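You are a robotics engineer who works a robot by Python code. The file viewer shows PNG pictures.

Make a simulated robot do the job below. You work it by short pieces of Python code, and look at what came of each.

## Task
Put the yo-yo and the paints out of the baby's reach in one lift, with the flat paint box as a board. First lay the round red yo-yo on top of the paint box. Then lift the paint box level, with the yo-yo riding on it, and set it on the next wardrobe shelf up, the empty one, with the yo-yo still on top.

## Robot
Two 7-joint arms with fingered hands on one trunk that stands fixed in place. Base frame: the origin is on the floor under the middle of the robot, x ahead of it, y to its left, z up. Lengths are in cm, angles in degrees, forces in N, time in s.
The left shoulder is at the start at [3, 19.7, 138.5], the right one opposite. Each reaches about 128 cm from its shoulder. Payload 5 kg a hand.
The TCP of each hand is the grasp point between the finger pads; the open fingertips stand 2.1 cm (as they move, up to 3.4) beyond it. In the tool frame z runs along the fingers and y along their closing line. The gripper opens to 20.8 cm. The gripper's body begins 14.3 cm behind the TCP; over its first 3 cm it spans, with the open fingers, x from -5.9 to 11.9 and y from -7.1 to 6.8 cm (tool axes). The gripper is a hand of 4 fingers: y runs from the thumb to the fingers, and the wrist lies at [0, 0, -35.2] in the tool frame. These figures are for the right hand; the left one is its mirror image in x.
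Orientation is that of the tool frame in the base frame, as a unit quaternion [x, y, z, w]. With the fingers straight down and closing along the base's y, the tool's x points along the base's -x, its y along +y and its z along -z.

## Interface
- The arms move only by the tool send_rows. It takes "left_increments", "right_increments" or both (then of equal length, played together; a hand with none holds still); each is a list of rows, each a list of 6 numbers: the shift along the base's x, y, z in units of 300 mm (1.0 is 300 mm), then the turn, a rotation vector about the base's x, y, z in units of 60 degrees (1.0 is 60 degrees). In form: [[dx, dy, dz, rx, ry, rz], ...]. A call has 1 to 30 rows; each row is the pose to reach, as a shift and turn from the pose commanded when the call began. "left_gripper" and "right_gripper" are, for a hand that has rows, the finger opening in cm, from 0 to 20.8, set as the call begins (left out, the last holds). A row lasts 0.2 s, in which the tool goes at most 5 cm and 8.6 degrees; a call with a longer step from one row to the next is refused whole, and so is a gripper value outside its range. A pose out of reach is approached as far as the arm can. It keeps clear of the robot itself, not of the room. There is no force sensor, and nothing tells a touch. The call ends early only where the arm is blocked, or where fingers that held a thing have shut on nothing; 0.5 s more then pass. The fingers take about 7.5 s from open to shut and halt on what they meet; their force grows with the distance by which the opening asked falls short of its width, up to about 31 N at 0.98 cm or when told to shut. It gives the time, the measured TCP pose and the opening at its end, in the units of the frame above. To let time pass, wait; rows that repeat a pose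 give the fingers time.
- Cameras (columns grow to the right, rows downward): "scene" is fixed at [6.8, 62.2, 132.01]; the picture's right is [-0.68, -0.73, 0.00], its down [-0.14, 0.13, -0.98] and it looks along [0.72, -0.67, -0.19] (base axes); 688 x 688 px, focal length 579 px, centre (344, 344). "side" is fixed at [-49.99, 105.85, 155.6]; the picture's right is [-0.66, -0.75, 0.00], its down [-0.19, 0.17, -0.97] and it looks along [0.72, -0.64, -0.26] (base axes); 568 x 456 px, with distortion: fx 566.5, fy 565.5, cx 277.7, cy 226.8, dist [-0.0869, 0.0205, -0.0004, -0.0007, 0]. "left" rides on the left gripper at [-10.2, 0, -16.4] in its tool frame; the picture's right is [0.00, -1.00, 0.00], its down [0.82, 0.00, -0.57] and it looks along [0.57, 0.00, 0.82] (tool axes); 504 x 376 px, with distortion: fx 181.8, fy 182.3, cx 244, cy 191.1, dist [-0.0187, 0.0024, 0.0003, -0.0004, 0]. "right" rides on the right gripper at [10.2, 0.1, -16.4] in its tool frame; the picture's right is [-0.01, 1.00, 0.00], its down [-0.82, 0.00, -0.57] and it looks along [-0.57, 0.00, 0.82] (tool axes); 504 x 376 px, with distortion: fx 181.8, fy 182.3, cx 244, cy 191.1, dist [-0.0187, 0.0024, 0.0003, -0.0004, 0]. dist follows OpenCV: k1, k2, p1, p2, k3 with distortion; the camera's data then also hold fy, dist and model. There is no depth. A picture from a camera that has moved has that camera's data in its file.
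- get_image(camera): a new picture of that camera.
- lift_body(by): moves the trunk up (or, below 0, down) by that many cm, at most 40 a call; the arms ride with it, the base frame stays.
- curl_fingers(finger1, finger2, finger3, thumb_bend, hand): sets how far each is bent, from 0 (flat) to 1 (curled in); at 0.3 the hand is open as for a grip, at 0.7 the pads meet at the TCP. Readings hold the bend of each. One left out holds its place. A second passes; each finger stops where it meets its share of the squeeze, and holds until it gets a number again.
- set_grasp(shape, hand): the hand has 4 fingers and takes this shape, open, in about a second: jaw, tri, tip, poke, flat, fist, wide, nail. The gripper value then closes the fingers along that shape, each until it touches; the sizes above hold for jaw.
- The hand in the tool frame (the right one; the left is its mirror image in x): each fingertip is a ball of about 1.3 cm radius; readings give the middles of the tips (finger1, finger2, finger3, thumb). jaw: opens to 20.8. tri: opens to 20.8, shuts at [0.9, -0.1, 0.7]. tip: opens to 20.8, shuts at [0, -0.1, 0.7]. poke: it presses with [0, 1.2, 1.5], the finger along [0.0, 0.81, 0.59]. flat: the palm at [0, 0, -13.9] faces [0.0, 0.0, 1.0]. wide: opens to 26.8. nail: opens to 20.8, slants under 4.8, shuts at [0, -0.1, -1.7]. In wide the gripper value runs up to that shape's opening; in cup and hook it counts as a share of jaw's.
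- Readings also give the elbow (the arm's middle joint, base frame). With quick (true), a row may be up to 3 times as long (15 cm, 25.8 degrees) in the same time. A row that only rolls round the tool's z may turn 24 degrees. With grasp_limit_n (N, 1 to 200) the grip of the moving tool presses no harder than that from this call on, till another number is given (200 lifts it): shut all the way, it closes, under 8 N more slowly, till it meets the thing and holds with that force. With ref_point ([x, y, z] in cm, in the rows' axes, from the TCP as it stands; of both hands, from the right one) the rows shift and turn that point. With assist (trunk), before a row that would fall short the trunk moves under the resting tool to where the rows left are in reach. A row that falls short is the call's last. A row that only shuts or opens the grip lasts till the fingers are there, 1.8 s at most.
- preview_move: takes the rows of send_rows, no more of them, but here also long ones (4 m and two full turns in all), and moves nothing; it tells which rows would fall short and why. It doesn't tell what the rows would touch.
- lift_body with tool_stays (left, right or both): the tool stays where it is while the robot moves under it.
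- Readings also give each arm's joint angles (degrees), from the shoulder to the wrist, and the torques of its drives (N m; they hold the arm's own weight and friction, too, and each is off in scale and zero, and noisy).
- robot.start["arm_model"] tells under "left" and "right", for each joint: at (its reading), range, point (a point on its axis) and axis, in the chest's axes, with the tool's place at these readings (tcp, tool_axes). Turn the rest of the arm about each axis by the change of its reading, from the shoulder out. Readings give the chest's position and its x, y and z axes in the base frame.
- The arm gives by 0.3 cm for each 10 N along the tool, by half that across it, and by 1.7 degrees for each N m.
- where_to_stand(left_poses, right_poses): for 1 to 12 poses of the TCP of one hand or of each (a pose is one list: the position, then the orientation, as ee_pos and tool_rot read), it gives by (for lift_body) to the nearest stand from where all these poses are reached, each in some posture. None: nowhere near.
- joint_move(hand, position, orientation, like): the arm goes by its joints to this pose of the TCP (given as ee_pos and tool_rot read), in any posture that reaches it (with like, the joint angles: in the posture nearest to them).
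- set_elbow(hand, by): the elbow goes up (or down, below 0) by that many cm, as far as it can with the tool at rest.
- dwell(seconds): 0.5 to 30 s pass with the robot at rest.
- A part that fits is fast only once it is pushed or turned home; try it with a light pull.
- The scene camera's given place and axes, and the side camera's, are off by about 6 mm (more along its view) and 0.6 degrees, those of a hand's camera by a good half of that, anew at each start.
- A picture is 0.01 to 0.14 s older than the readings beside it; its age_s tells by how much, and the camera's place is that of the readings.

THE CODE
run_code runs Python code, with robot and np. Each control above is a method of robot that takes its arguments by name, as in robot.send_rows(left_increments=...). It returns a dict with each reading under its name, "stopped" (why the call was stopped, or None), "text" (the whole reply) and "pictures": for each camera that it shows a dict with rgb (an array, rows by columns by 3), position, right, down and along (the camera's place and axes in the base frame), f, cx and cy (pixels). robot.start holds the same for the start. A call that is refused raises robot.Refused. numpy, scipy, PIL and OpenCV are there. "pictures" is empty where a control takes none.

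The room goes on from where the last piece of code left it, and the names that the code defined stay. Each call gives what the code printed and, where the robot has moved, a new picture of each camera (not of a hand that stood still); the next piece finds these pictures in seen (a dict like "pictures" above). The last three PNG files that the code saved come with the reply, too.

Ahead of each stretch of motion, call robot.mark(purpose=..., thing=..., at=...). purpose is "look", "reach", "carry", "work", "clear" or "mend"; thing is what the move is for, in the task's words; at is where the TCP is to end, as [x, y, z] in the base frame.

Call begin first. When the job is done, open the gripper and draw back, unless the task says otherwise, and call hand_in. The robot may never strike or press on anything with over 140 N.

Request:
begin()

```text
The code runs in /workdir/runs/start0.
time: 0.0
left_ee_pos: [58.52, 29.09, 145.81]
left_tool_rot: [0.0, 1.0, 0.001, 0.0]
left_opening: 20.78
left_shape: jaw
left_bend: [0.3, 0.3, 0.3, 0.3]
left_fingertips: [[-3.78, 11.69, 0.8], [-0.01, 11.74, 0.8], [3.71, 11.69, 0.79], [0.05, -12.05, 0.56]]
left_joint angles: [-2.3, 8.2, 4.4, 91.6, -20.7, 83.0, 99.7]
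left_joint torques: [-11.22, -27.4, 7.89, -19.17, -0.16, 0.11, -0.08]
left_elbow: [13.97, 34.8, 182.58]
right_ee_pos: [51.91, -18.77, 142.55]
right_tool_rot: [0.0, 1.0, 0.0, -0.001]
right_opening: 20.78
right_shape: jaw
right_bend: [0.3, 0.3, 0.3, 0.3]
right_fingertips: [[3.65, 11.56, 0.91], [0.09, 11.63, 0.88], [-3.68, 11.6, 0.96], [-0.02, -11.93, 0.46]]
right_joint angles: [-2.6, 3.8, 14.7, 105.5, -20.6, 77.7, -67.1]
right_joint torques: [-11.47, -19.54, 10.13, -25.44, 0.21, 0.0, -0.01]
right_elbow: [10.58, -34.54, 183.49]
trunk travel left (down, up): [-23.7, 25.3]
chest position: [0.36, -0.02, 138.25]
chest axes: [[1.0, -0.0004, -0.0029], [0.0004, 1.0, -0.0003], [0.0029, 0.0003, 1.0]]
at 0 s; pictures: scene, right, left, side
```

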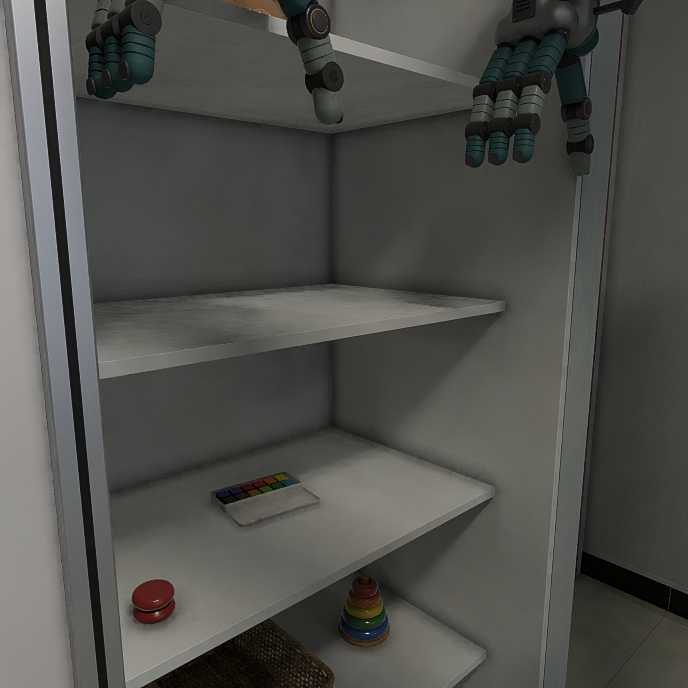

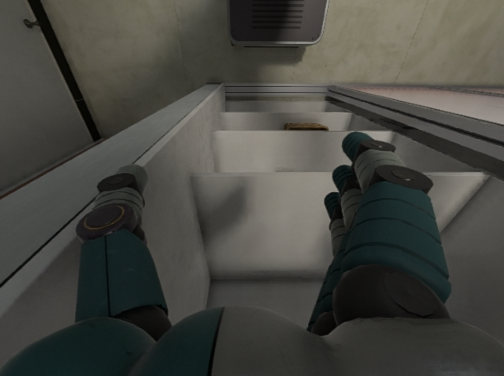

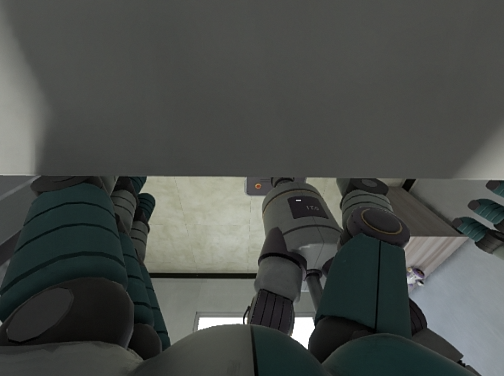

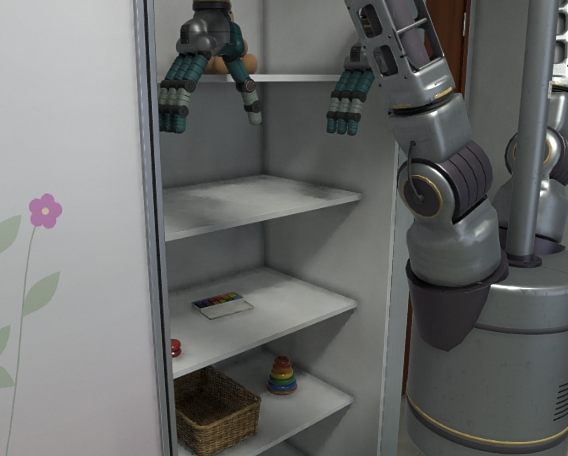

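```python
import json
s=robot.start
for k,v in s.items():
    if k not in('pictures','text'): print(k,v)
from PIL import Image
for k,p in s['pictures'].items():
    print(k,{a:(b if a!='rgb' else b.shape) for a,b in p.items()})
    Image.fromarray(p['rgb']).save(f'{k}0.png')
im=Image.fromarray(s['pictures']['scene']['rgb'])
im.crop((190,440,340,550)).resize((1200,880),Image.BICUBIC).save('a.png')
im.crop((110,560,200,650)).resize((900,900),Image.BICUBIC).save('b.png')
Image.fromarray(s['pictures']['side']['rgb']).crop((150,260,290,380)).resize((1120,960),Image.BICUBIC).save('c.png')
```

```text
stopped None
time 0.0
left_ee_pos [58.52, 29.09, 145.81]
left_tool_rot [0.0, 1.0, 0.001, 0.0]
left_opening 20.78
left_shape jaw
left_bend [0.3, 0.3, 0.3, 0.3]
left_fingertips [[-3.78, 11.69, 0.8], [-0.01, 11.74, 0.8], [3.71, 11.69, 0.79], [0.05, -12.05, 0.56]]
left_joint angles [-2.3, 8.2, 4.4, 91.6, -20.7, 83.0, 99.7]
left_joint torques [-11.22, -27.4, 7.89, -19.17, -0.16, 0.11, -0.08]
left_elbow [13.97, 34.8, 182.58]
right_ee_pos [51.91, -18.77, 142.55]
right_tool_rot [0.0, 1.0, 0.0, -0.001]
right_opening 20.78
right_shape jaw
right_bend [0.3, 0.3, 0.3, 0.3]
right_fingertips [[3.65, 11.56, 0.91], [0.09, 11.63, 0.88], [-3.68, 11.6, 0.96], [-0.02, -11.93, 0.46]]
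right_joint angles [-2.6, 3.8, 14.7, 105.5, -20.6, 77.7, -67.1]
right_joint torques [-11.47, -19.54, 10.13, -25.44, 0.21, 0.0, -0.01]
right_elbow [10.58, -34.54, 183.49]
trunk travel left (down, up) [-23.7, 25.3]
chest position [0.36, -0.02, 138.25]
chest axes [[1.0, -0.0004, -0.0029], [0.0004, 1.0, -0.0003], [0.0029, 0.0003, 1.0]]
arm_model {'left': {'at': [-2.31, 8.16, 4.37, 91.62, -20.71, 83.03, 99.65], 'range': [[-129.0, 129.0], [-84.0, 118.0], [-147.0, 147.0], [2.0, 147.0], [-164.0, 164.0], [-115.0, 115.0], [-172.0, 172.0]], 'point': [[2.65, 13.54, -16.54], [2.6, 19.64, 0.19], [4.6, 24.43, 13.57], [13.5, 34.93, 44.4], [28.06, 33.99, 46.75], [57.46, 28.98, 43.25], [57.49, 28.98, 36.25]], 'axis': [[-0.0027, 0.3426, 0.9395], [0.0413, 0.9387, -0.3422], [-0.1392, -0.3337, -0.9323], [0.1166, 0.9294, -0.3501], [-0.9791, 0.1668, 0.1168], [0.1681, 0.9858, 0.0011], [-0.0047, -0.0003, 1.0]], 'slides': [False, False, False, False, False, False, False], 'tcp': [57.62, 28.99, 8.03], 'tool_axes': [[-1.0, 0.0004, -0.0047], [0.0004, 1.0, 0.0003], [0.0047, 0.0003, -1.0]]}, 'right': {'at': [-2.56, 3.84, 14.7, 105.48, -20.6, 77.72, -67.08], 'range': [[-129.0, 129.0], [-84.0, 118.0], [-147.0, 147.0], [2.0, 147.0], [-164.0, 164.0], [-115.0, 115.0], [-172.0, 172.0]], 'point': [[2.65, -13.62, -16.55], [2.6, -19.73, 0.17], [3.53, -24.61, 13.64], [9.78, -34.69, 45.25], [23.87, -30.37, 46.26], [50.93, -18.95, 40.0], [50.96, -18.94, 33.0]], 'axis': [[0.0027, 0.3432, -0.9393], [-0.0456, 0.9383, 0.3427], [0.0642, -0.3396, 0.9384], [-0.2971, 0.8912, 0.3429], [0.901, 0.3806, -0.2083], [-0.3894, 0.9211, -0.0013], [0.0046, 0.0006, -1.0]], 'slides': [False, False, False, False, False, False, False], 'tcp': [51.09, -18.93, 4.78], 'tool_axes': [[-1.0, 0.0002, -0.0046], [0.0002, 1.0, 0.0006], [0.0046, 0.0006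, -1.0]]}}
scene {'position': array([  6.8 ,  62.2 , 132.01]), 'right': array([-0.6804, -0.7328,  0.    ]), 'down': array([-0.1389,  0.129 , -0.9819]), 'along': array([ 0.7195, -0.6681, -0.1895]), 'f': 578.9, 'cx': 344.0, 'cy': 344.0, 'age_s': 0.074, 'rgb': (688, 688, 3)}
right {'position': array([ 41.65, -18.86, 159.01]), 'right': array([0.0056, 1.    , 0.    ]), 'down': array([ 0.8214, -0.0046,  0.5702]), 'along': array([ 0.5702, -0.0032, -0.8214]), 'f': 181.8, 'cx': 244.0, 'cy': 191.1, 'fy': 182.3, 'dist': array([-0.0187,  0.0024,  0.0003, -0.0004,  0.    ]), 'model': 'radial', 'age_s': 0.09, 'rgb': (376, 504, 3)}
left {'position': array([ 68.65,  28.91, 162.16]), 'right': array([ 4.2e-03, -1.0e+00, -7.0e-04]), 'down': array([-0.82  , -0.0038,  0.5722]), 'along': array([-0.5722, -0.0018, -0.8201]), 'f': 181.8, 'cx': 244.0, 'cy': 191.1, 'fy': 182.3, 'dist': array([-0.0187,  0.0024,  0.0003, -0.0004,  0.    ]), 'model': 'radial', 'age_s': 0.081, 'rgb': (376, 504, 3)}
side {'position': array([-49.99, 105.85, 155.6 ]), 'right': array([-0.6625, -0.749 ,  0.    ]), 'down': array([-0.1927,  0.1705, -0.9663]), 'along': array([ 0.7238, -0.6402, -0.2573]), 'f': 566.5, 'cx': 277.7, 'cy': 226.8, 'fy': 565.5, 'dist': array([-0.0869,  0.0205, -0.0004, -0.0007,  0.    ]), 'model': 'radial', 'age_s': 0.079, 'rgb': (456, 568, 3)}
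at 0 s; pictures: a.png, b.png, c.png
```

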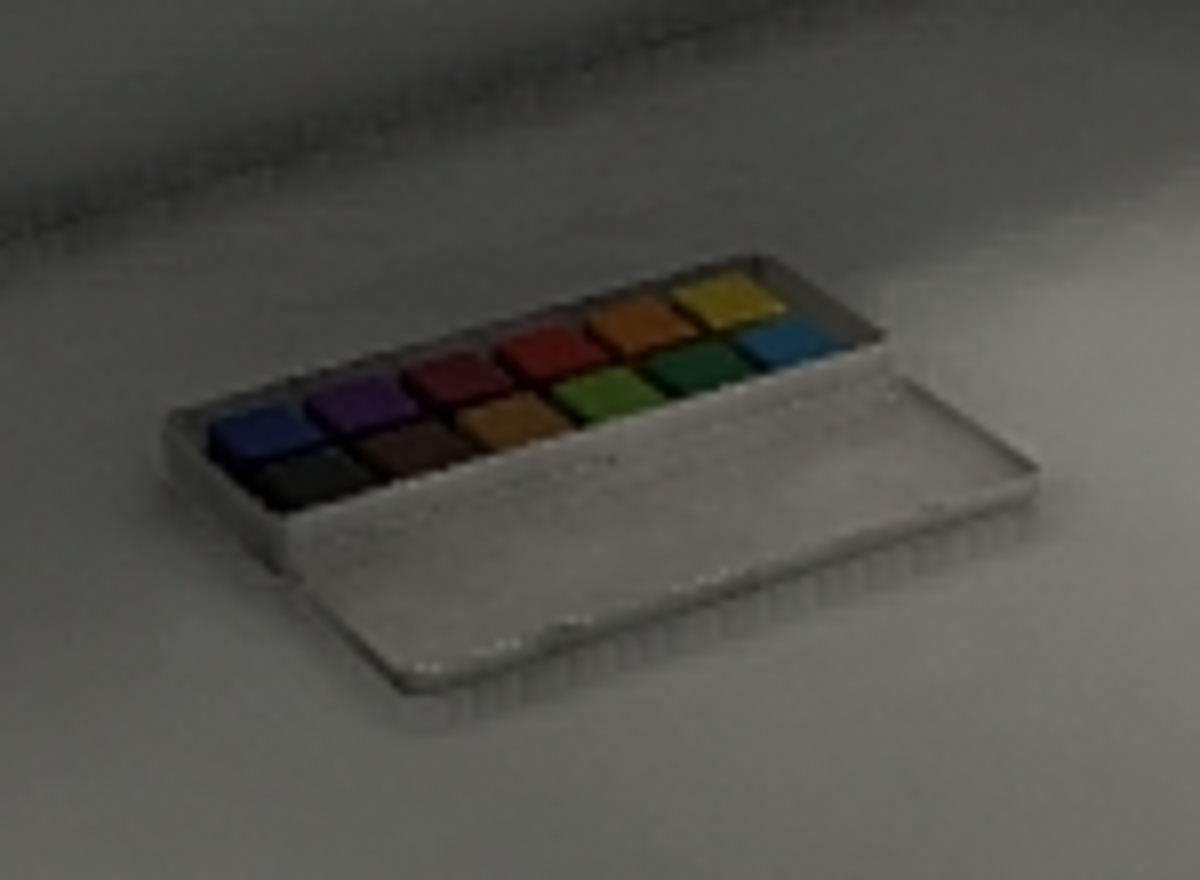

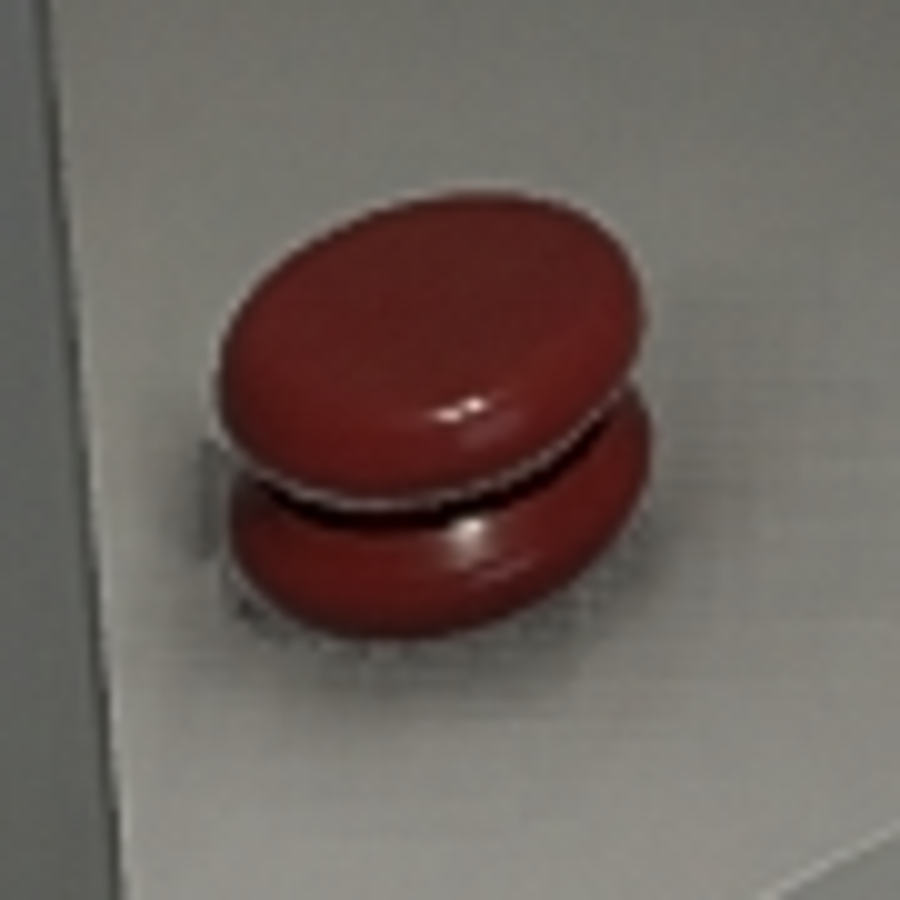

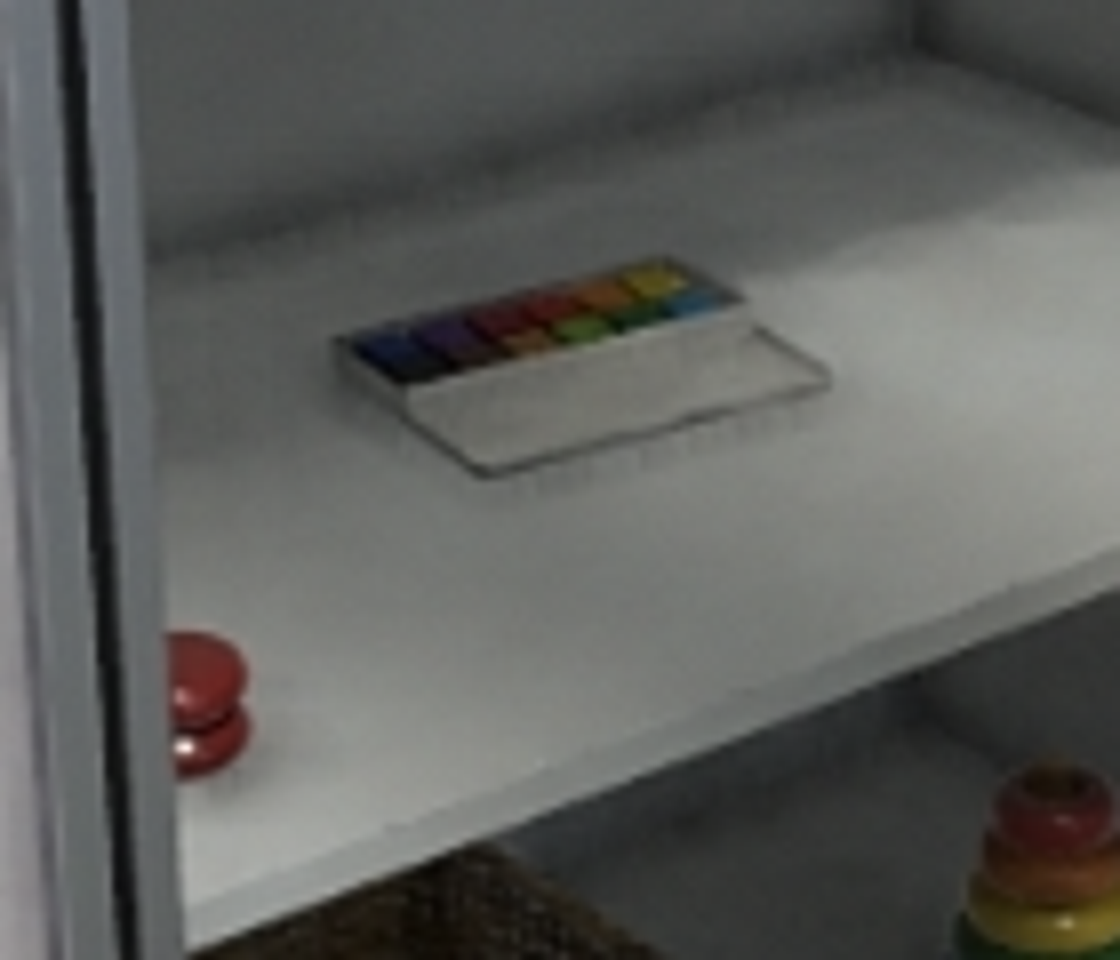

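```python
import cv2
from scipy.spatial.transform import Rotation as R
from PIL import ImageDraw
P0=s['pictures']
def K_(p): return np.array([[p['f'],0,p['cx']],[0,p.get('fy',p['f']),p['cy']],[0,0,1.]])
def ray(p,u,v):
    d=p.get('dist',None)
    pt=cv2.undistortPoints(np.array([[[u,v]]],float),K_(p),np.array(d) if d is not None else None)[0,0]
    r=pt[0]*np.array(p['right'])+pt[1]*np.array(p['down'])+np.array(p['along'])
    return np.array(p['position']),r/np.linalg.norm(r)
def proj(p,X):
    X=np.atleast_2d(np.array(X,float))-np.array(p['position'])
    M=np.array([p['right'],p['down'],p['along']])
    c=X@M.T
    d=p.get('dist',None)
    uv,_=cv2.projectPoints(c,np.zeros(3),np.zeros(3),K_(p),np.array(d) if d is not None else None)
    return uv[:,0]
def hit(p,u,v,ax,val):
    o,r=ray(p,u,v); return o+r*(val-o[ax])/r[ax]
def tri(obs):
    A=np.zeros((3,3));b=np.zeros(3)
    for p,u,v in obs:
        o,r=ray(p,u,v);M=np.eye(3)-np.outer(r,r);A+=M;b+=M@o
    X=np.linalg.solve(A,b)
    return X,[np.round(proj(p,X)[0]-[u,v],1) for p,u,v in obs]
def crop(p,box,sc,name,pts=None,gain=1.0,grid=10):
    a=np.clip(p['rgb'].astype(float)*gain,0,255).astype(np.uint8)
    im=Image.fromarray(a).crop(box).resize(((box[2]-box[0])*sc,(box[3]-box[1])*sc),Image.BICUBIC)
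    d=ImageDraw.Draw(im)
    if grid:
        for x in range((box[0]//grid+1)*grid,box[2],grid):
            d.line([((x-box[0]+.5)*sc,0),((x-box[0]+.5)*sc,8)],fill='yellow'); d.text(((x-box[0]+.5)*sc-8,9),str(x),fill='yellow')
        for y in range((box[1]//grid+1)*grid,box[3],grid):
            d.line([(0,(y-box[1]+.5)*sc),(8,(y-box[1]+.5)*sc)],fill='yellow'); d.text((10,(y-box[1]+.5)*sc-5),str(y),fill='yellow')
    if pts is not None:
        for u,v in pts:
            x=(u-box[0]+.5)*sc;y=(v-box[1]+.5)*sc
            d.ellipse([x-2,y-2,x+2,y+2],outline='cyan')
    im.save(name)
crop(P0['right'],(150,60,504,330),3,'a.png',gain=1.5,grid=20)
crop(P0['scene'],(300,260,620,688),3,'b.png',gain=1.6,grid=20)
crop(P0['side'],(140,40,420,456),3,'c.png',gain=1.3,grid=20)
```

```text
at 0 s; pictures: a.png, b.png, c.png
```

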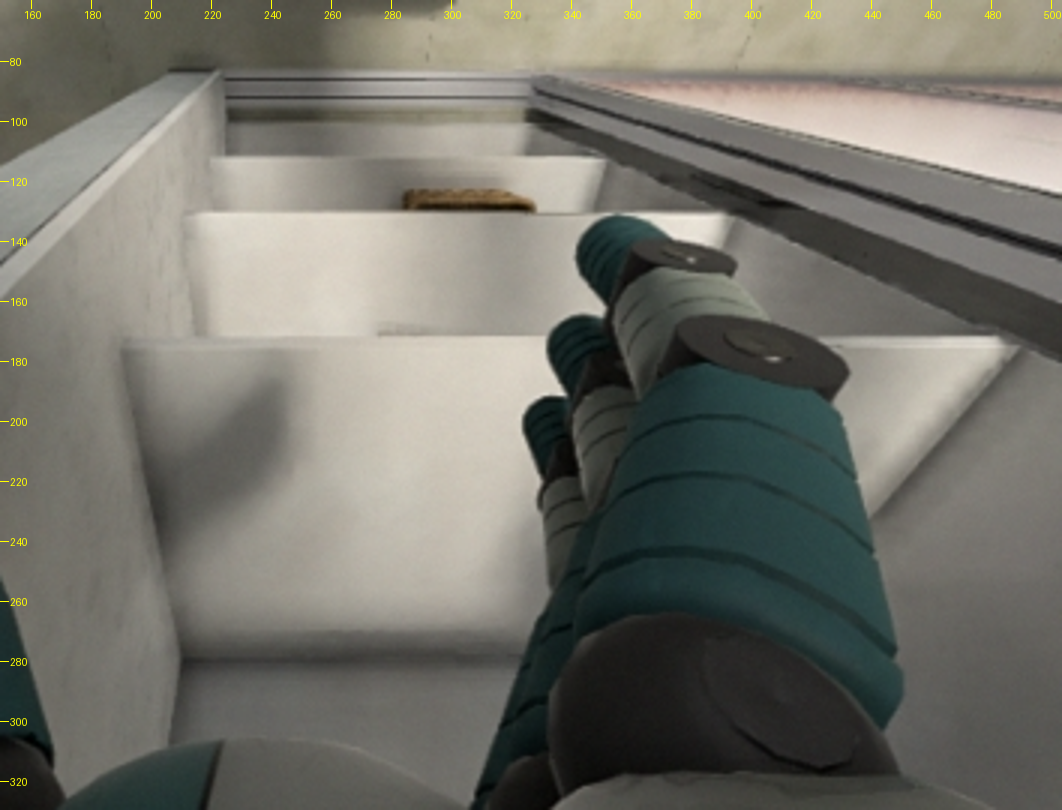

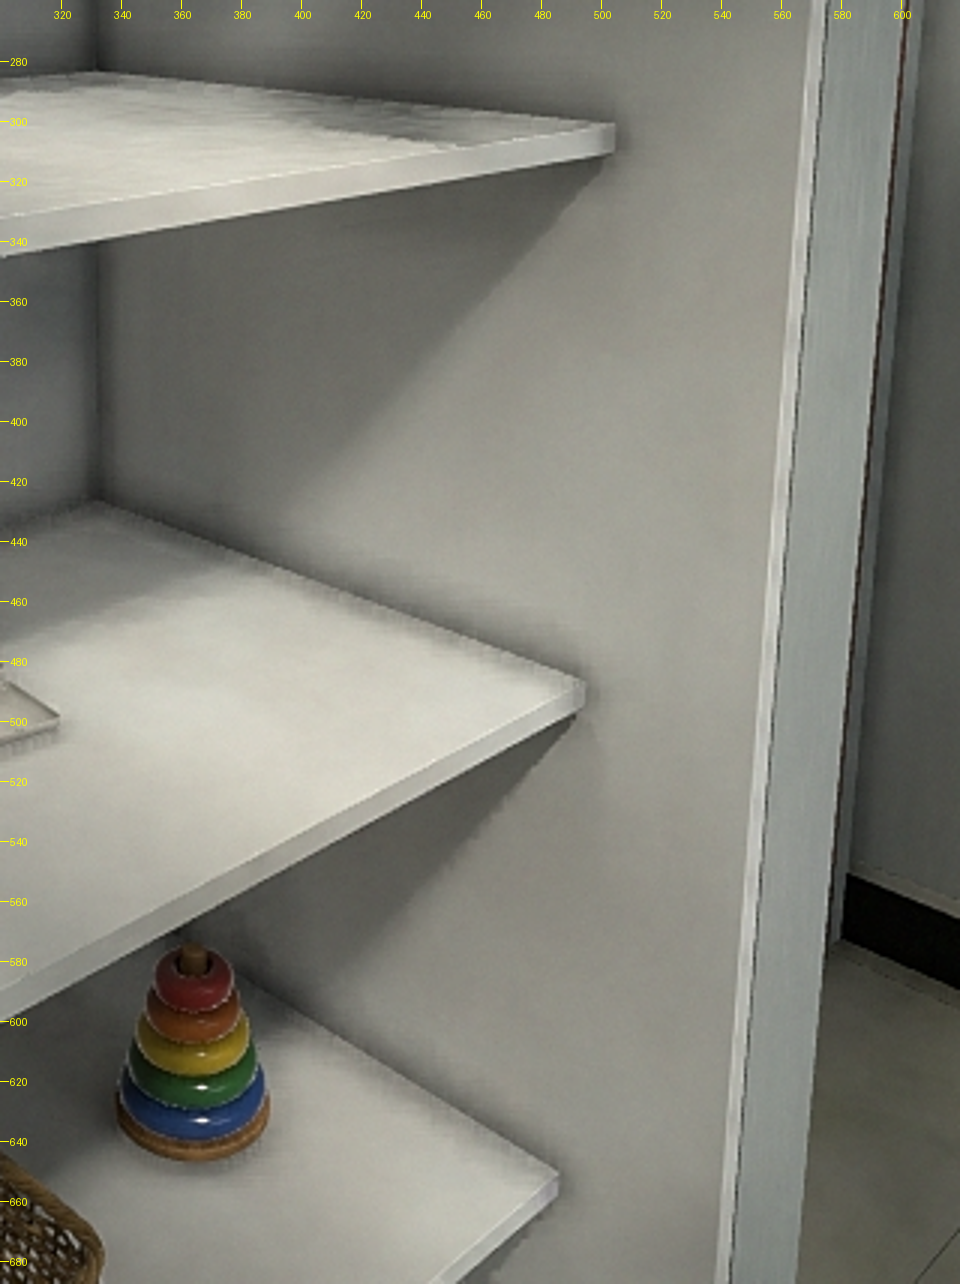

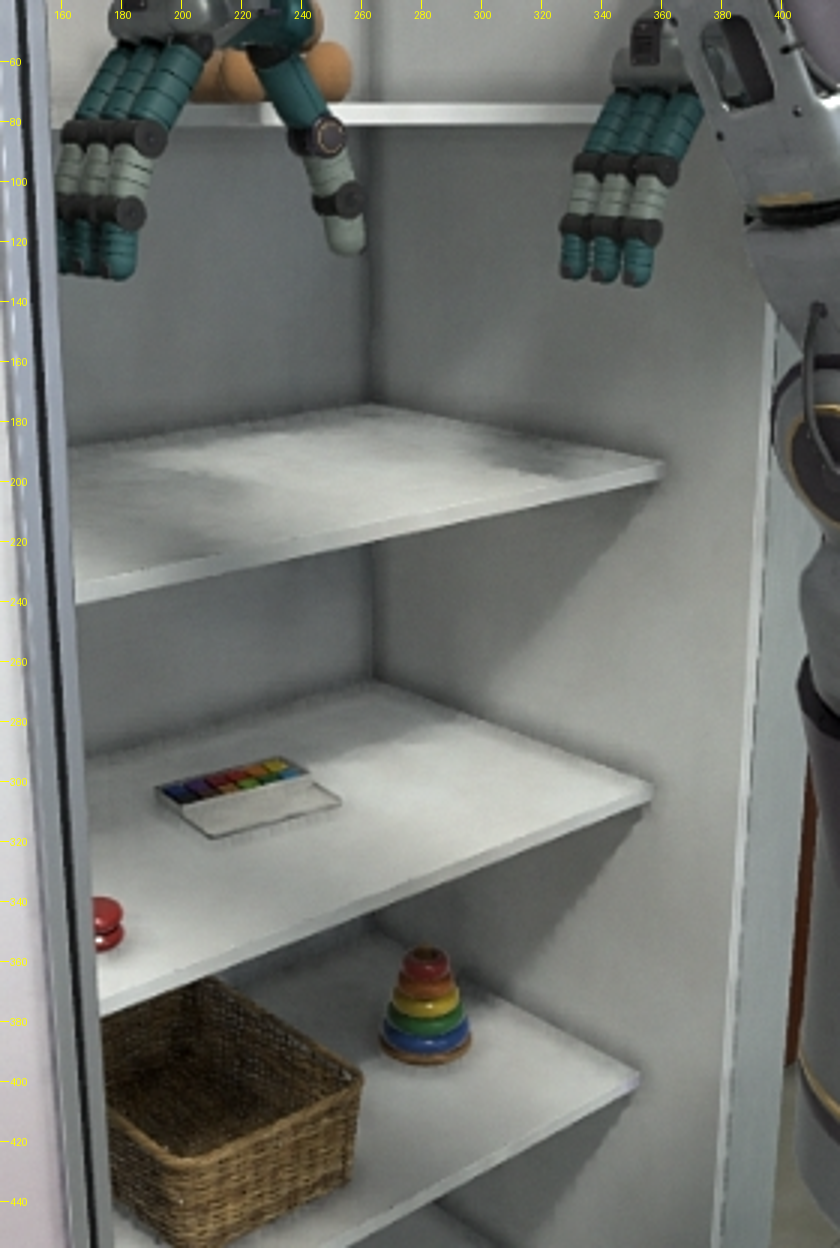

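```python
np.set_printoptions(precision=2,suppress=True)
sc,sd,rc,lc=P0['scene'],P0['side'],P0['right'],P0['left']
print('upper FR top',tri([(sc,504,300.5),(sd,360.5,193),(rc,189.5,175.5)]))
print('upper FR bot',tri([(sc,504,310),(sd,360.5,199),(rc,190.5,172.5)]))
print('mid FR top',tri([(sc,494,486),(sd,357,301),(rc,211.5,131.5)]))
print('low FR top',tri([(sc,485,650),(sd,352.5,397),(rc,220,112.5)]))
print('upper BR',tri([(sc,331.5,283.5),(sd,263,174),(rc,209.5,279)]))
print('mid BR',tri([(sc,332,426),(sd,264,266)]))
for u,v in [(222,83),(326,84),(224,92),(224,96),(224,100.5)]: print(hit(rc,u,v,2,0))
```

```text
upper FR top (array([ 64.96, -32.23, 119.46]), [array([-0.2,  0.7]), array([2.4, 0.2]), array([2. , 2.3])])
upper FR bot (array([ 65.07, -32.48, 117.57]), [array([-0.5,  1.1]), array([ 2.4, -0.2]), array([1.9, 2. ])])
mid FR top (array([ 64.92, -32.25,  82.53]), [array([0.3, 1.5]), array([ 1.7, -0.5]), array([0.9, 1.2])])
low FR top (array([ 65.14, -32.64,  45.33]), [array([0.7, 1.9]), array([ 2. , -0.5]), array([0.8, 1.3])])
upper BR (array([114.15, -32.98, 119.11]), [array([-0.8,  1.8]), array([2.3, 0.6]), array([1. , 2.3])])
mid BR (array([ 90.88, -12.52,  93.01]), [array([-0.1,  1.4]), array([ 0.1, -0.8])])
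[ 52.46 -35.58   0.  ]
[53.29 43.59  0.  ]
[ 58.54 -34.47   0.  ]
[ 61.33 -34.65   0.  ]
[ 64.54 -34.87   0.  ]
at 0 s; pictures: none, as the robot has not moved
```

```python
print('left wall',hit(rc,490,175,2,119.4),hit(rc,394,131,2,82.5))
Z=82.5
def cs(x,y): return 190+x/8-.5,440+y/8-.5
for n,(x,y),h in [('BL top',(165,415),2.0),('BR top',(760,255),2.0),('ML top',(285,520),2.0),('MR top',(887,338),2.0),('ML bot',(285,580),0),('FL',(408,690),0.3),('FR',(1042,470),0.6)]:
    print(n,hit(sc,*cs(x,y),2,Z+h))
def cd(x,y): return 150+x/8-.5,260+y/8-.5
for n,(x,y),h in [('BL top',(333,337),2.0),('BR top',(670,257),2.0),('ML top',(405,388),2.0),('MR top',(748,298),2.0),('FL',(483,476),0.3),('FR',(832,378),0.6)]:
    print(n,hit(sd,*cd(x,y),2,Z+h))
print('yoyo',hit(sc,110+43-.5,560+34.5-.5,2,Z+2.8),hit(sc,110+44-.5,560+48-.5,2,Z+.8))
print('lid front by right cam',hit(rc,275,168,2,Z+.5))
for u,v in [(72,0),(99,350),(124,680)]:
    for x in (54,58,62): print(hit(sc,u,v,0,x))
for u,v in [(326,101),(504,181),(330,95),(504,160),(504,125)]:
    o,r=ray(rc,u,v); print(u,v,[hit(rc,u,v,0,x) for x in (54,58,62)])
crop(lc,(0,0,504,376),2,'a.png',gain=1.3,grid=20)
crop(rc,(0,0,504,376),2,'b.png',gain=1.3,grid=20)
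crop(sc,(0,0,688,344),2,'c.png',gain=1.5,grid=20)
```

```text
left wall [ 64.45  44.21 119.4 ] [64.32 44.32 82.5 ]
BL top [97.77 11.84 84.5 ]
BR top [95.7  -3.92 84.5 ]
ML top [91.25 12.62 84.5 ]
MR top [89.63 -3.17 84.5 ]
ML bot [92.25 12.09 82.5 ]
FL [85.64 13.11 82.8 ]
FR [83.88 -3.18 83.1 ]
BL top [97.48 13.16 84.5 ]
BR top [95.53 -2.61 84.5 ]
ML top [91.13 13.91 84.5 ]
MR top [89.66 -2.23 84.5 ]
FL [85.27 14.31 82.8 ]
FR [83.33 -1.56 83.1 ]
yoyo [74.15 34.03 85.3 ] [74.16 34.02 83.3 ]
lid front by right cam [81.36 -4.56 83.  ]
[ 54.    45.35 148.59]
[ 58.    43.92 149.99]
[ 62.    42.49 151.4 ]
[ 54.    45.47 122.64]
[ 58.    44.05 121.85]
[ 62.    42.63 121.05]
[54.   45.65 92.07]
[58.   44.24 88.69]
[62.   42.84 85.3 ]
326 101 [array([54.  , 15.54, 75.29]), array([58.  , 26.68, 48.17]), array([62.  , 37.82, 21.05])]
504 181 [array([ 54.  ,  15.41, 139.14]), array([ 58.  ,  26.51, 132.7 ]), array([ 62.  ,  37.6 , 126.27])]
330 95 [array([54.  , 24.62, 56.49]), array([58.  , 38.7 , 23.29]), array([62.  , 52.78, -9.91])]
504 160 [array([ 54.  ,  23.16, 132.73]), array([ 58.  ,  36.77, 124.21]), array([ 62.  ,  50.38, 115.7 ])]
504 125 [array([ 54.  ,  48.63, 111.69]), array([58.  , 70.49, 96.37]), array([62.  , 92.35, 81.04])]
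at 0 s; pictures: a.png, b.png, c.png
```

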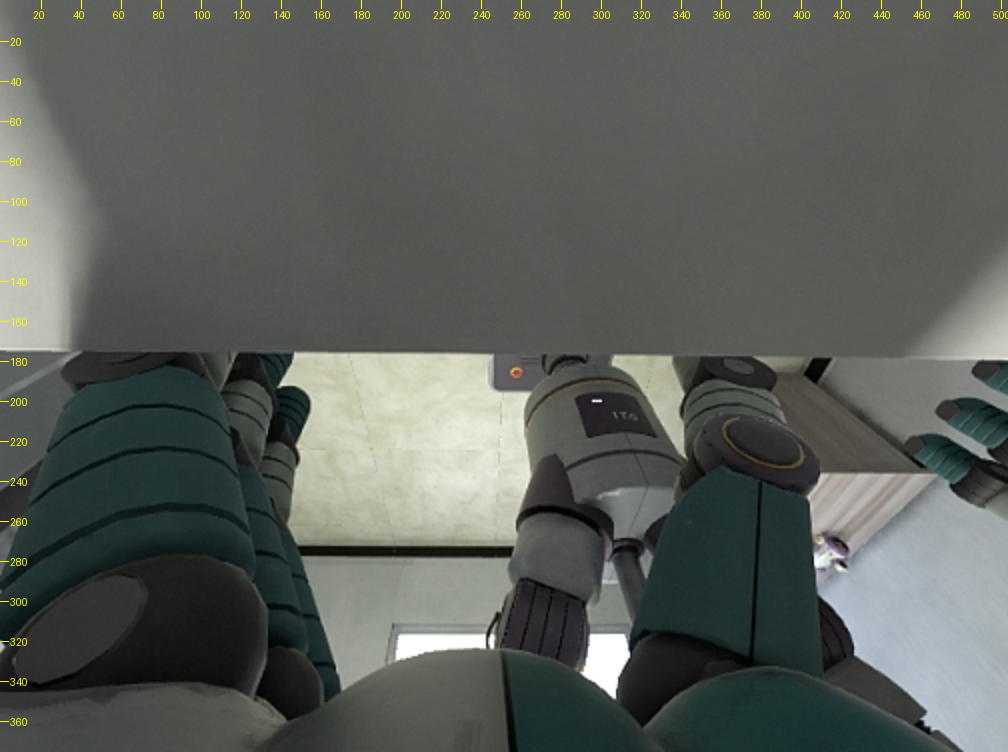

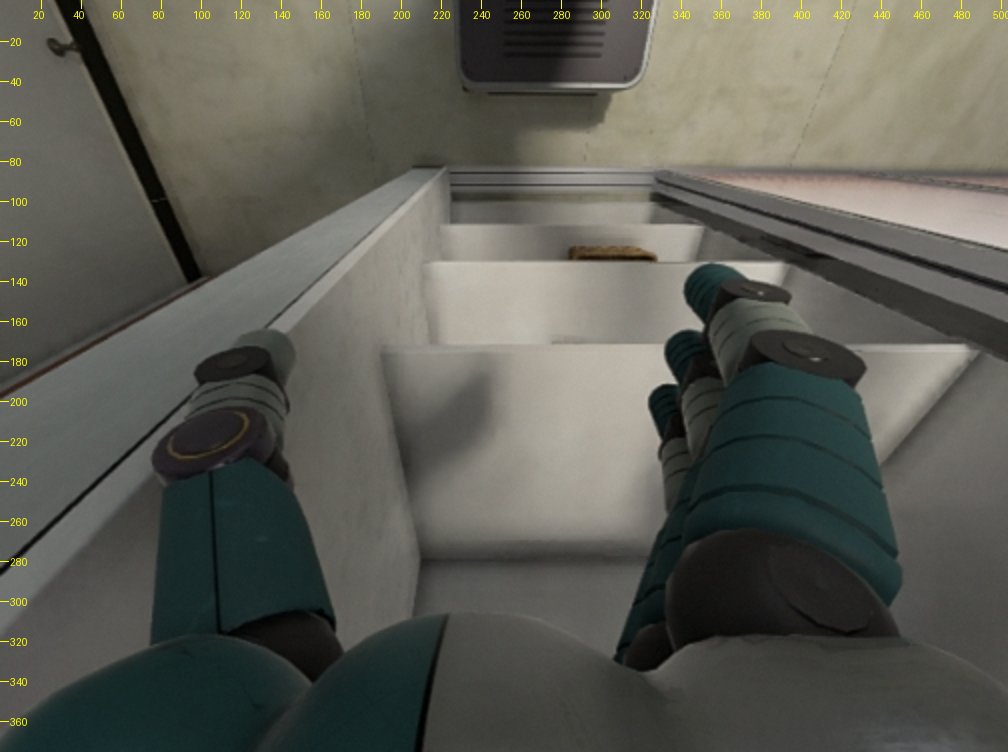

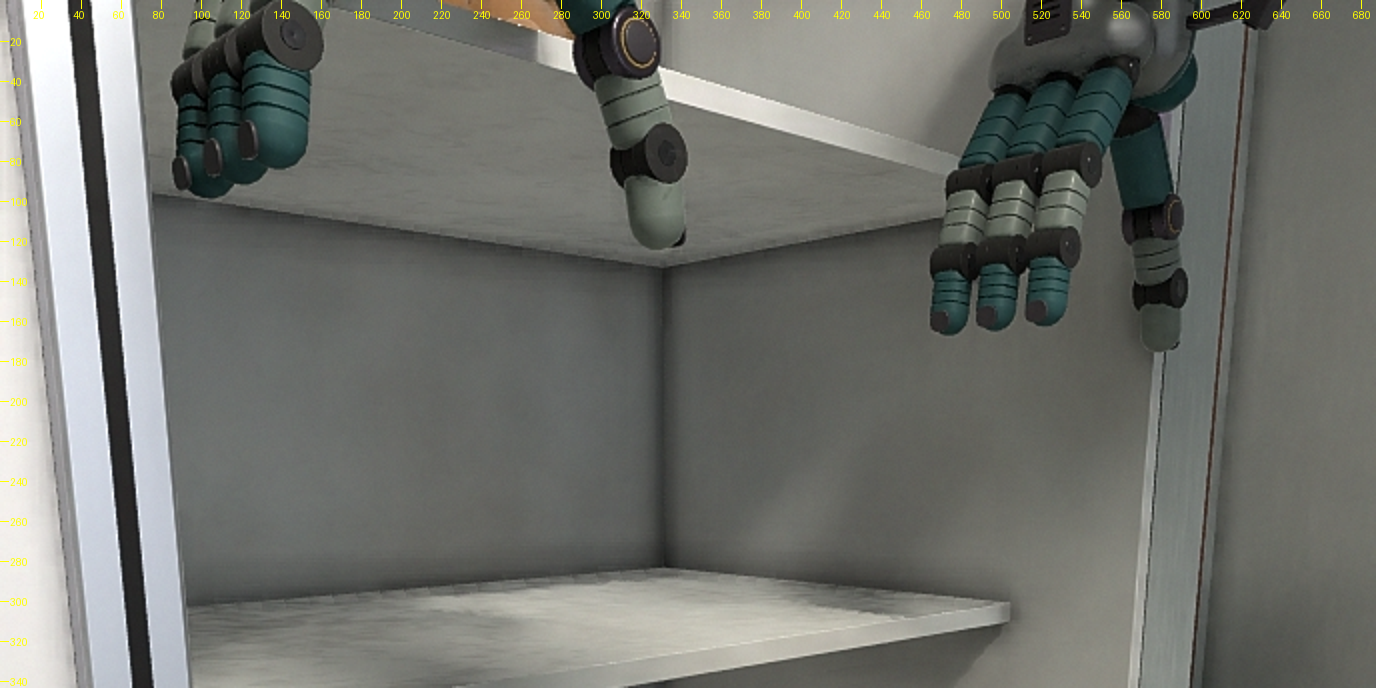

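```python
def tips(r,h):
    Rm=R.from_quat(r[h+'_tool_rot']).as_matrix()
    return np.array(r[h+'_ee_pos'])+np.array(r[h+'_fingertips'])@Rm.T
def ballpts(p,C,rad=1.3,n=24):
    d=C-np.array(p['position']);d/=np.linalg.norm(d)
    a=np.cross(d,[0.1,0.2,1]);a/=np.linalg.norm(a);b=np.cross(d,a)
    t=np.linspace(0,2*np.pi,n,endpoint=False)
    return proj(p,C+rad*(np.outer(np.cos(t),a)+np.outer(np.sin(t),b)))
TL,TR=tips(s,'left'),tips(s,'right')
print(proj(sc,TL),proj(sc,TR),proj(sd,TL),proj(sd,TR),proj(rc,TR))
crop(sc,(75,20,355,135),5,'a.png',np.vstack([ballpts(sc,c) for c in TL]),gain=2)
crop(sc,(455,110,605,185),9,'b.png',np.vstack([ballpts(sc,c) for c in TR]),gain=2)
crop(sd,(150,90,370,145),6,'c.png',np.vstack([ballpts(sd,c,n=12) for c in np.vstack([TL,TR])]),gain=1.6)
r=robot.preview_move(left_increments=[[-.3,0,0,0,0,0],[-.3,0,-1,0,-.8,0]])
print(r)
```

```text
[[ 97.26  83.93]
 [113.3   75.62]
 [132.19  66.56]
 [325.57 112.06]] [[520.34 155.83]
 [495.96 158.15]
 [472.22 161.36]
 [577.56 168.07]] [[162.68 126.02]
 [171.32 127.06]
 [180.64 128.07]
 [255.85 120.52]] [[352.84 132.1 ]
 [342.5  131.05]
 [332.18 130.36]
 [396.43 124.91]] [[360.97 145.69]
 [350.28 176.74]
 [339.71 203.01]
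 [136.42 180.59]]
{'stopped': None, 'text': 'left hand would fall short: row 2 (row 2: joint 4 at its end (1 is at the shoulder); short by 10.4 cm and 17.0 degrees; no clear posture reaches the last pose from here; it does with the tool turned by [-20.0, 0.0, -22.0] degrees about the base axes; with assist the robot looks for a place from which the rows are in reach)\nleft fingertips at the last pose, as now bent (base frame): [[52.4, 40.7, 118.2], [49.9, 40.7, 115.4], [47.4, 40.7, 112.7], [49.8, 17.0, 115.6]]', 'left hand would fall short': 'row 2 (row 2: joint 4 at its end (1 is at the shoulder); short by 10.4 cm and 17.0 degrees; no clear posture reaches the last pose from here; it does with the tool turned by [-20.0, 0.0, -22.0] degrees about the base axes; with assist the robot looks for a place from which the rows are in reach)', 'left fingertips at the last pose, as now bent (base frame)': [[52.4, 40.7, 118.2], [49.9, 40.7, 115.4], [47.4, 40.7, 112.7], [49.8, 17.0, 115.6]], 'pictures': {}}
at 0 s; pictures: scene, side, a.png, b.png, c.png
```

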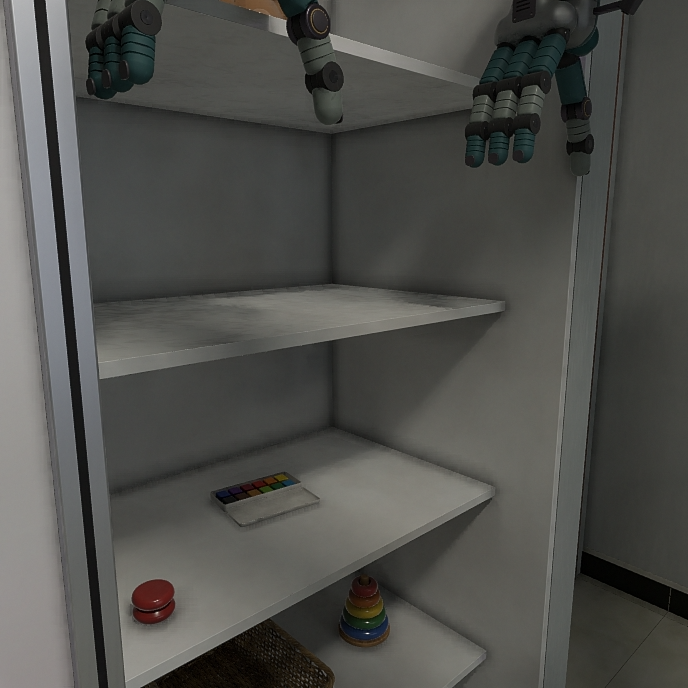

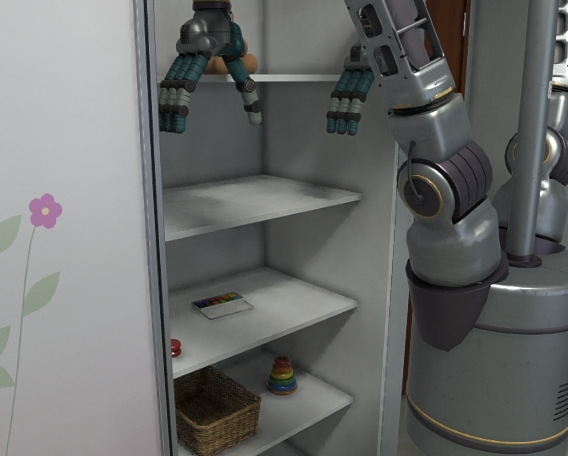

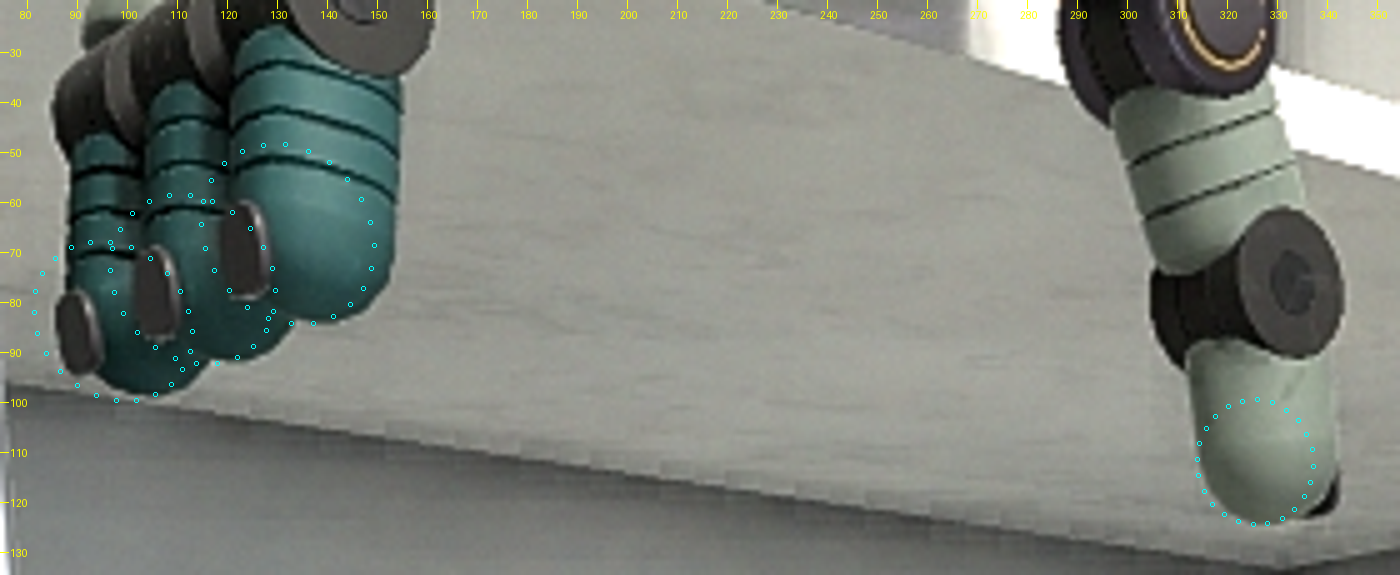

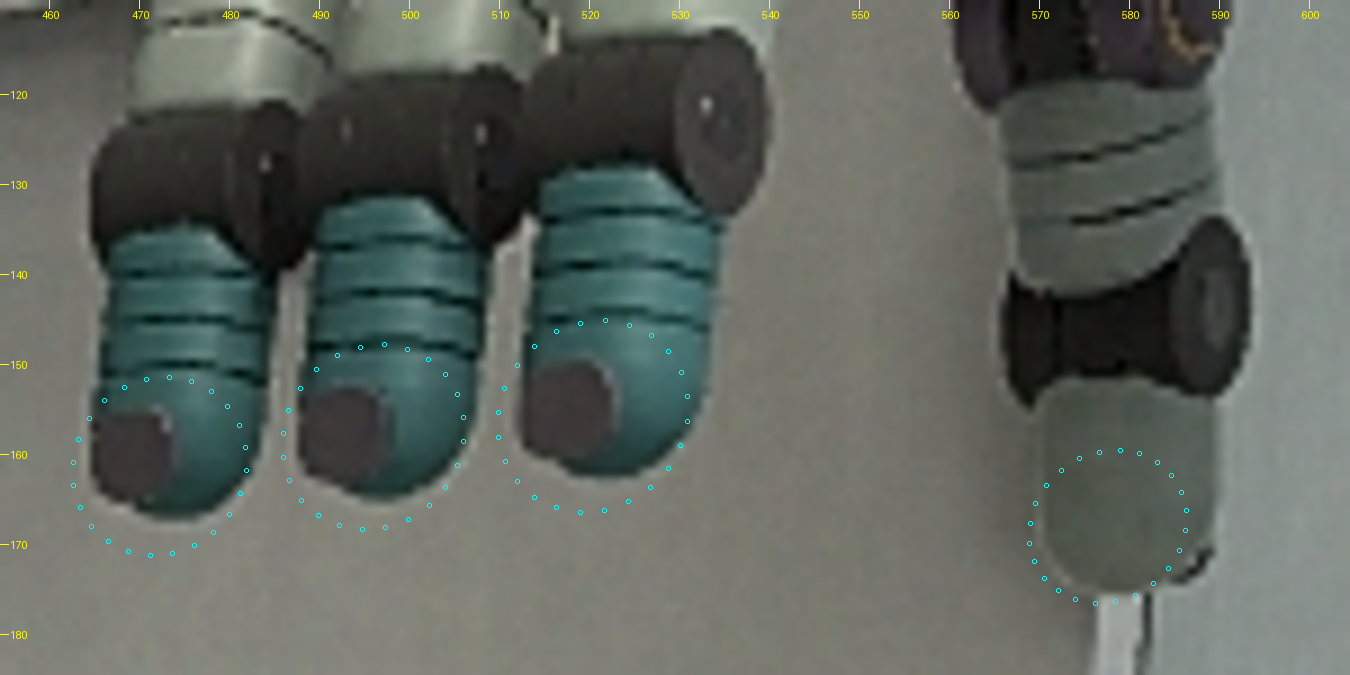

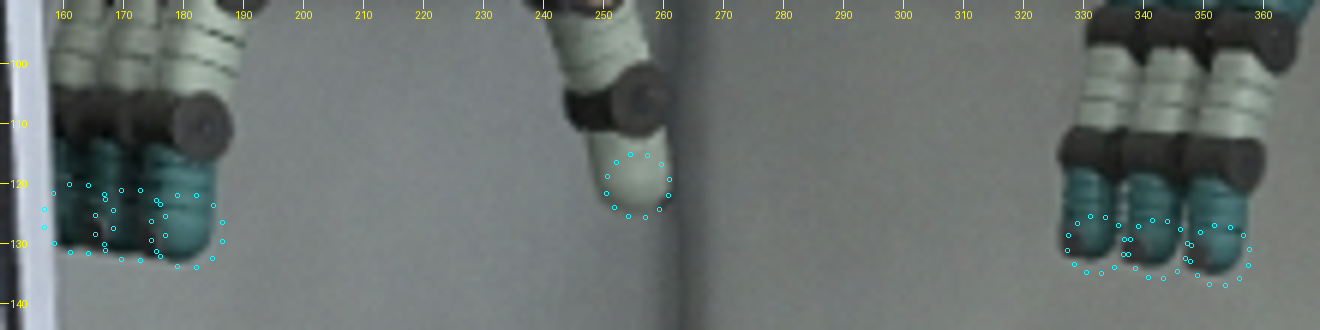

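```python
from scipy.optimize import least_squares
from scipy.ndimage import map_coordinates, gaussian_filter
def edge(p,a,b,n=10,w=3.0,sign=0,avg=4):
    g=gaussian_filter(p['rgb'].astype(float).mean(2),0.6)
    a=np.array(a,float);b=np.array(b,float);d=(b-a)/np.linalg.norm(b-a);nn=np.array([-d[1],d[0]])
    out=[]
    ts=np.arange(-w,w+.01,.1)
    for t in np.linspace(0,1,n):
        c=a+(b-a)*t
        pr=np.mean([map_coordinates(g,[(c[1]+k*d[1]+ts*nn[1]),(c[0]+k*d[0]+ts*nn[0])],order=3,mode='nearest') for k in np.arange(-avg,avg+1)],0)
        gr=np.gradient(pr); gr=np.abs(gr) if sign==0 else gr*sign
        out.append(c+ts[np.argmax(gr)]*nn)
    return np.array(out)
E={}
# (cam, name)
E['sc','f2b']=edge(sc,(110,376),(490,312),sign=-1)
E['sc','f1b']=edge(sc,(160,676),(470,508),sign=-1)
E['sc','f3t']=edge(sc,(345,38),(470,77),n=6,sign=1)
E['sc','f3b']=edge(sc,(345,54),(470,88),n=6,sign=-1)
E['sc','r1']=edge(sc,(345,431),(480,481),n=6,sign=1)
E['sc','r2']=edge(sc,(345,285),(480,298),n=6,sign=1)
E['sc','wv']=edge(sc,(574,200),(540,670),sign=-1,w=2.5)
E['sc','dv']=edge(sc,(76,110),(122,640),sign=1,w=3)
E['sd','f2b']=edge(sd,(172,239),(350,201),sign=-1)
E['sd','f1b']=edge(sd,(180,375),(345,311),sign=-1)
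E['sd','f3b']=edge(sd,(265,81),(332,80),n=4,sign=-1)
E['sd','r1']=edge(sd,(272,269),(350,298),n=5,sign=1)
E['sd','r2']=edge(sd,(272,176),(350,191),n=5,sign=1)
E['sd','wv']=edge(sd,(393,160),(377,445),sign=-1,w=2)
E['sd','dv']=edge(sd,(159,145),(170,330),sign=1,w=2.5)
E['rc','f2b']=np.vstack([edge(rc,(225,172),(270,172),n=4,sign=-1,w=2),edge(rc,(440,171.5),(475,171.5),n=3,sign=1,w=2)])
E['rc','f1b']=np.vstack([edge(rc,(222,130),(345,130),n=8,sign=1,w=2),edge(rc,(372,130),(385,130),n=2,sign=1,w=2)])
E['rc','f0b']=edge(rc,(228,111),(342,112),n=8,sign=1,w=2)
E['rc','b2']=edge(rc,(220,279),(315,278),n=5,sign=-1,w=2)
crop(sc,(0,0,688,688),2,'a.png',np.vstack([v for k,v in E.items() if k[0]=='sc']),gain=1.5,grid=50)
crop(sd,(140,40,420,456),3,'b.png',np.vstack([v for k,v in E.items() if k[0]=='sd']),gain=1.3,grid=50)
crop(rc,(0,60,504,330),3,'c.png',np.vstack([v for k,v in E.items() if k[0]=='rc']+[ballpts(rc,c) for c in TR]),gain=1.3,grid=20)
```

```text
at 0 s; pictures: a.png, b.png, c.png
```

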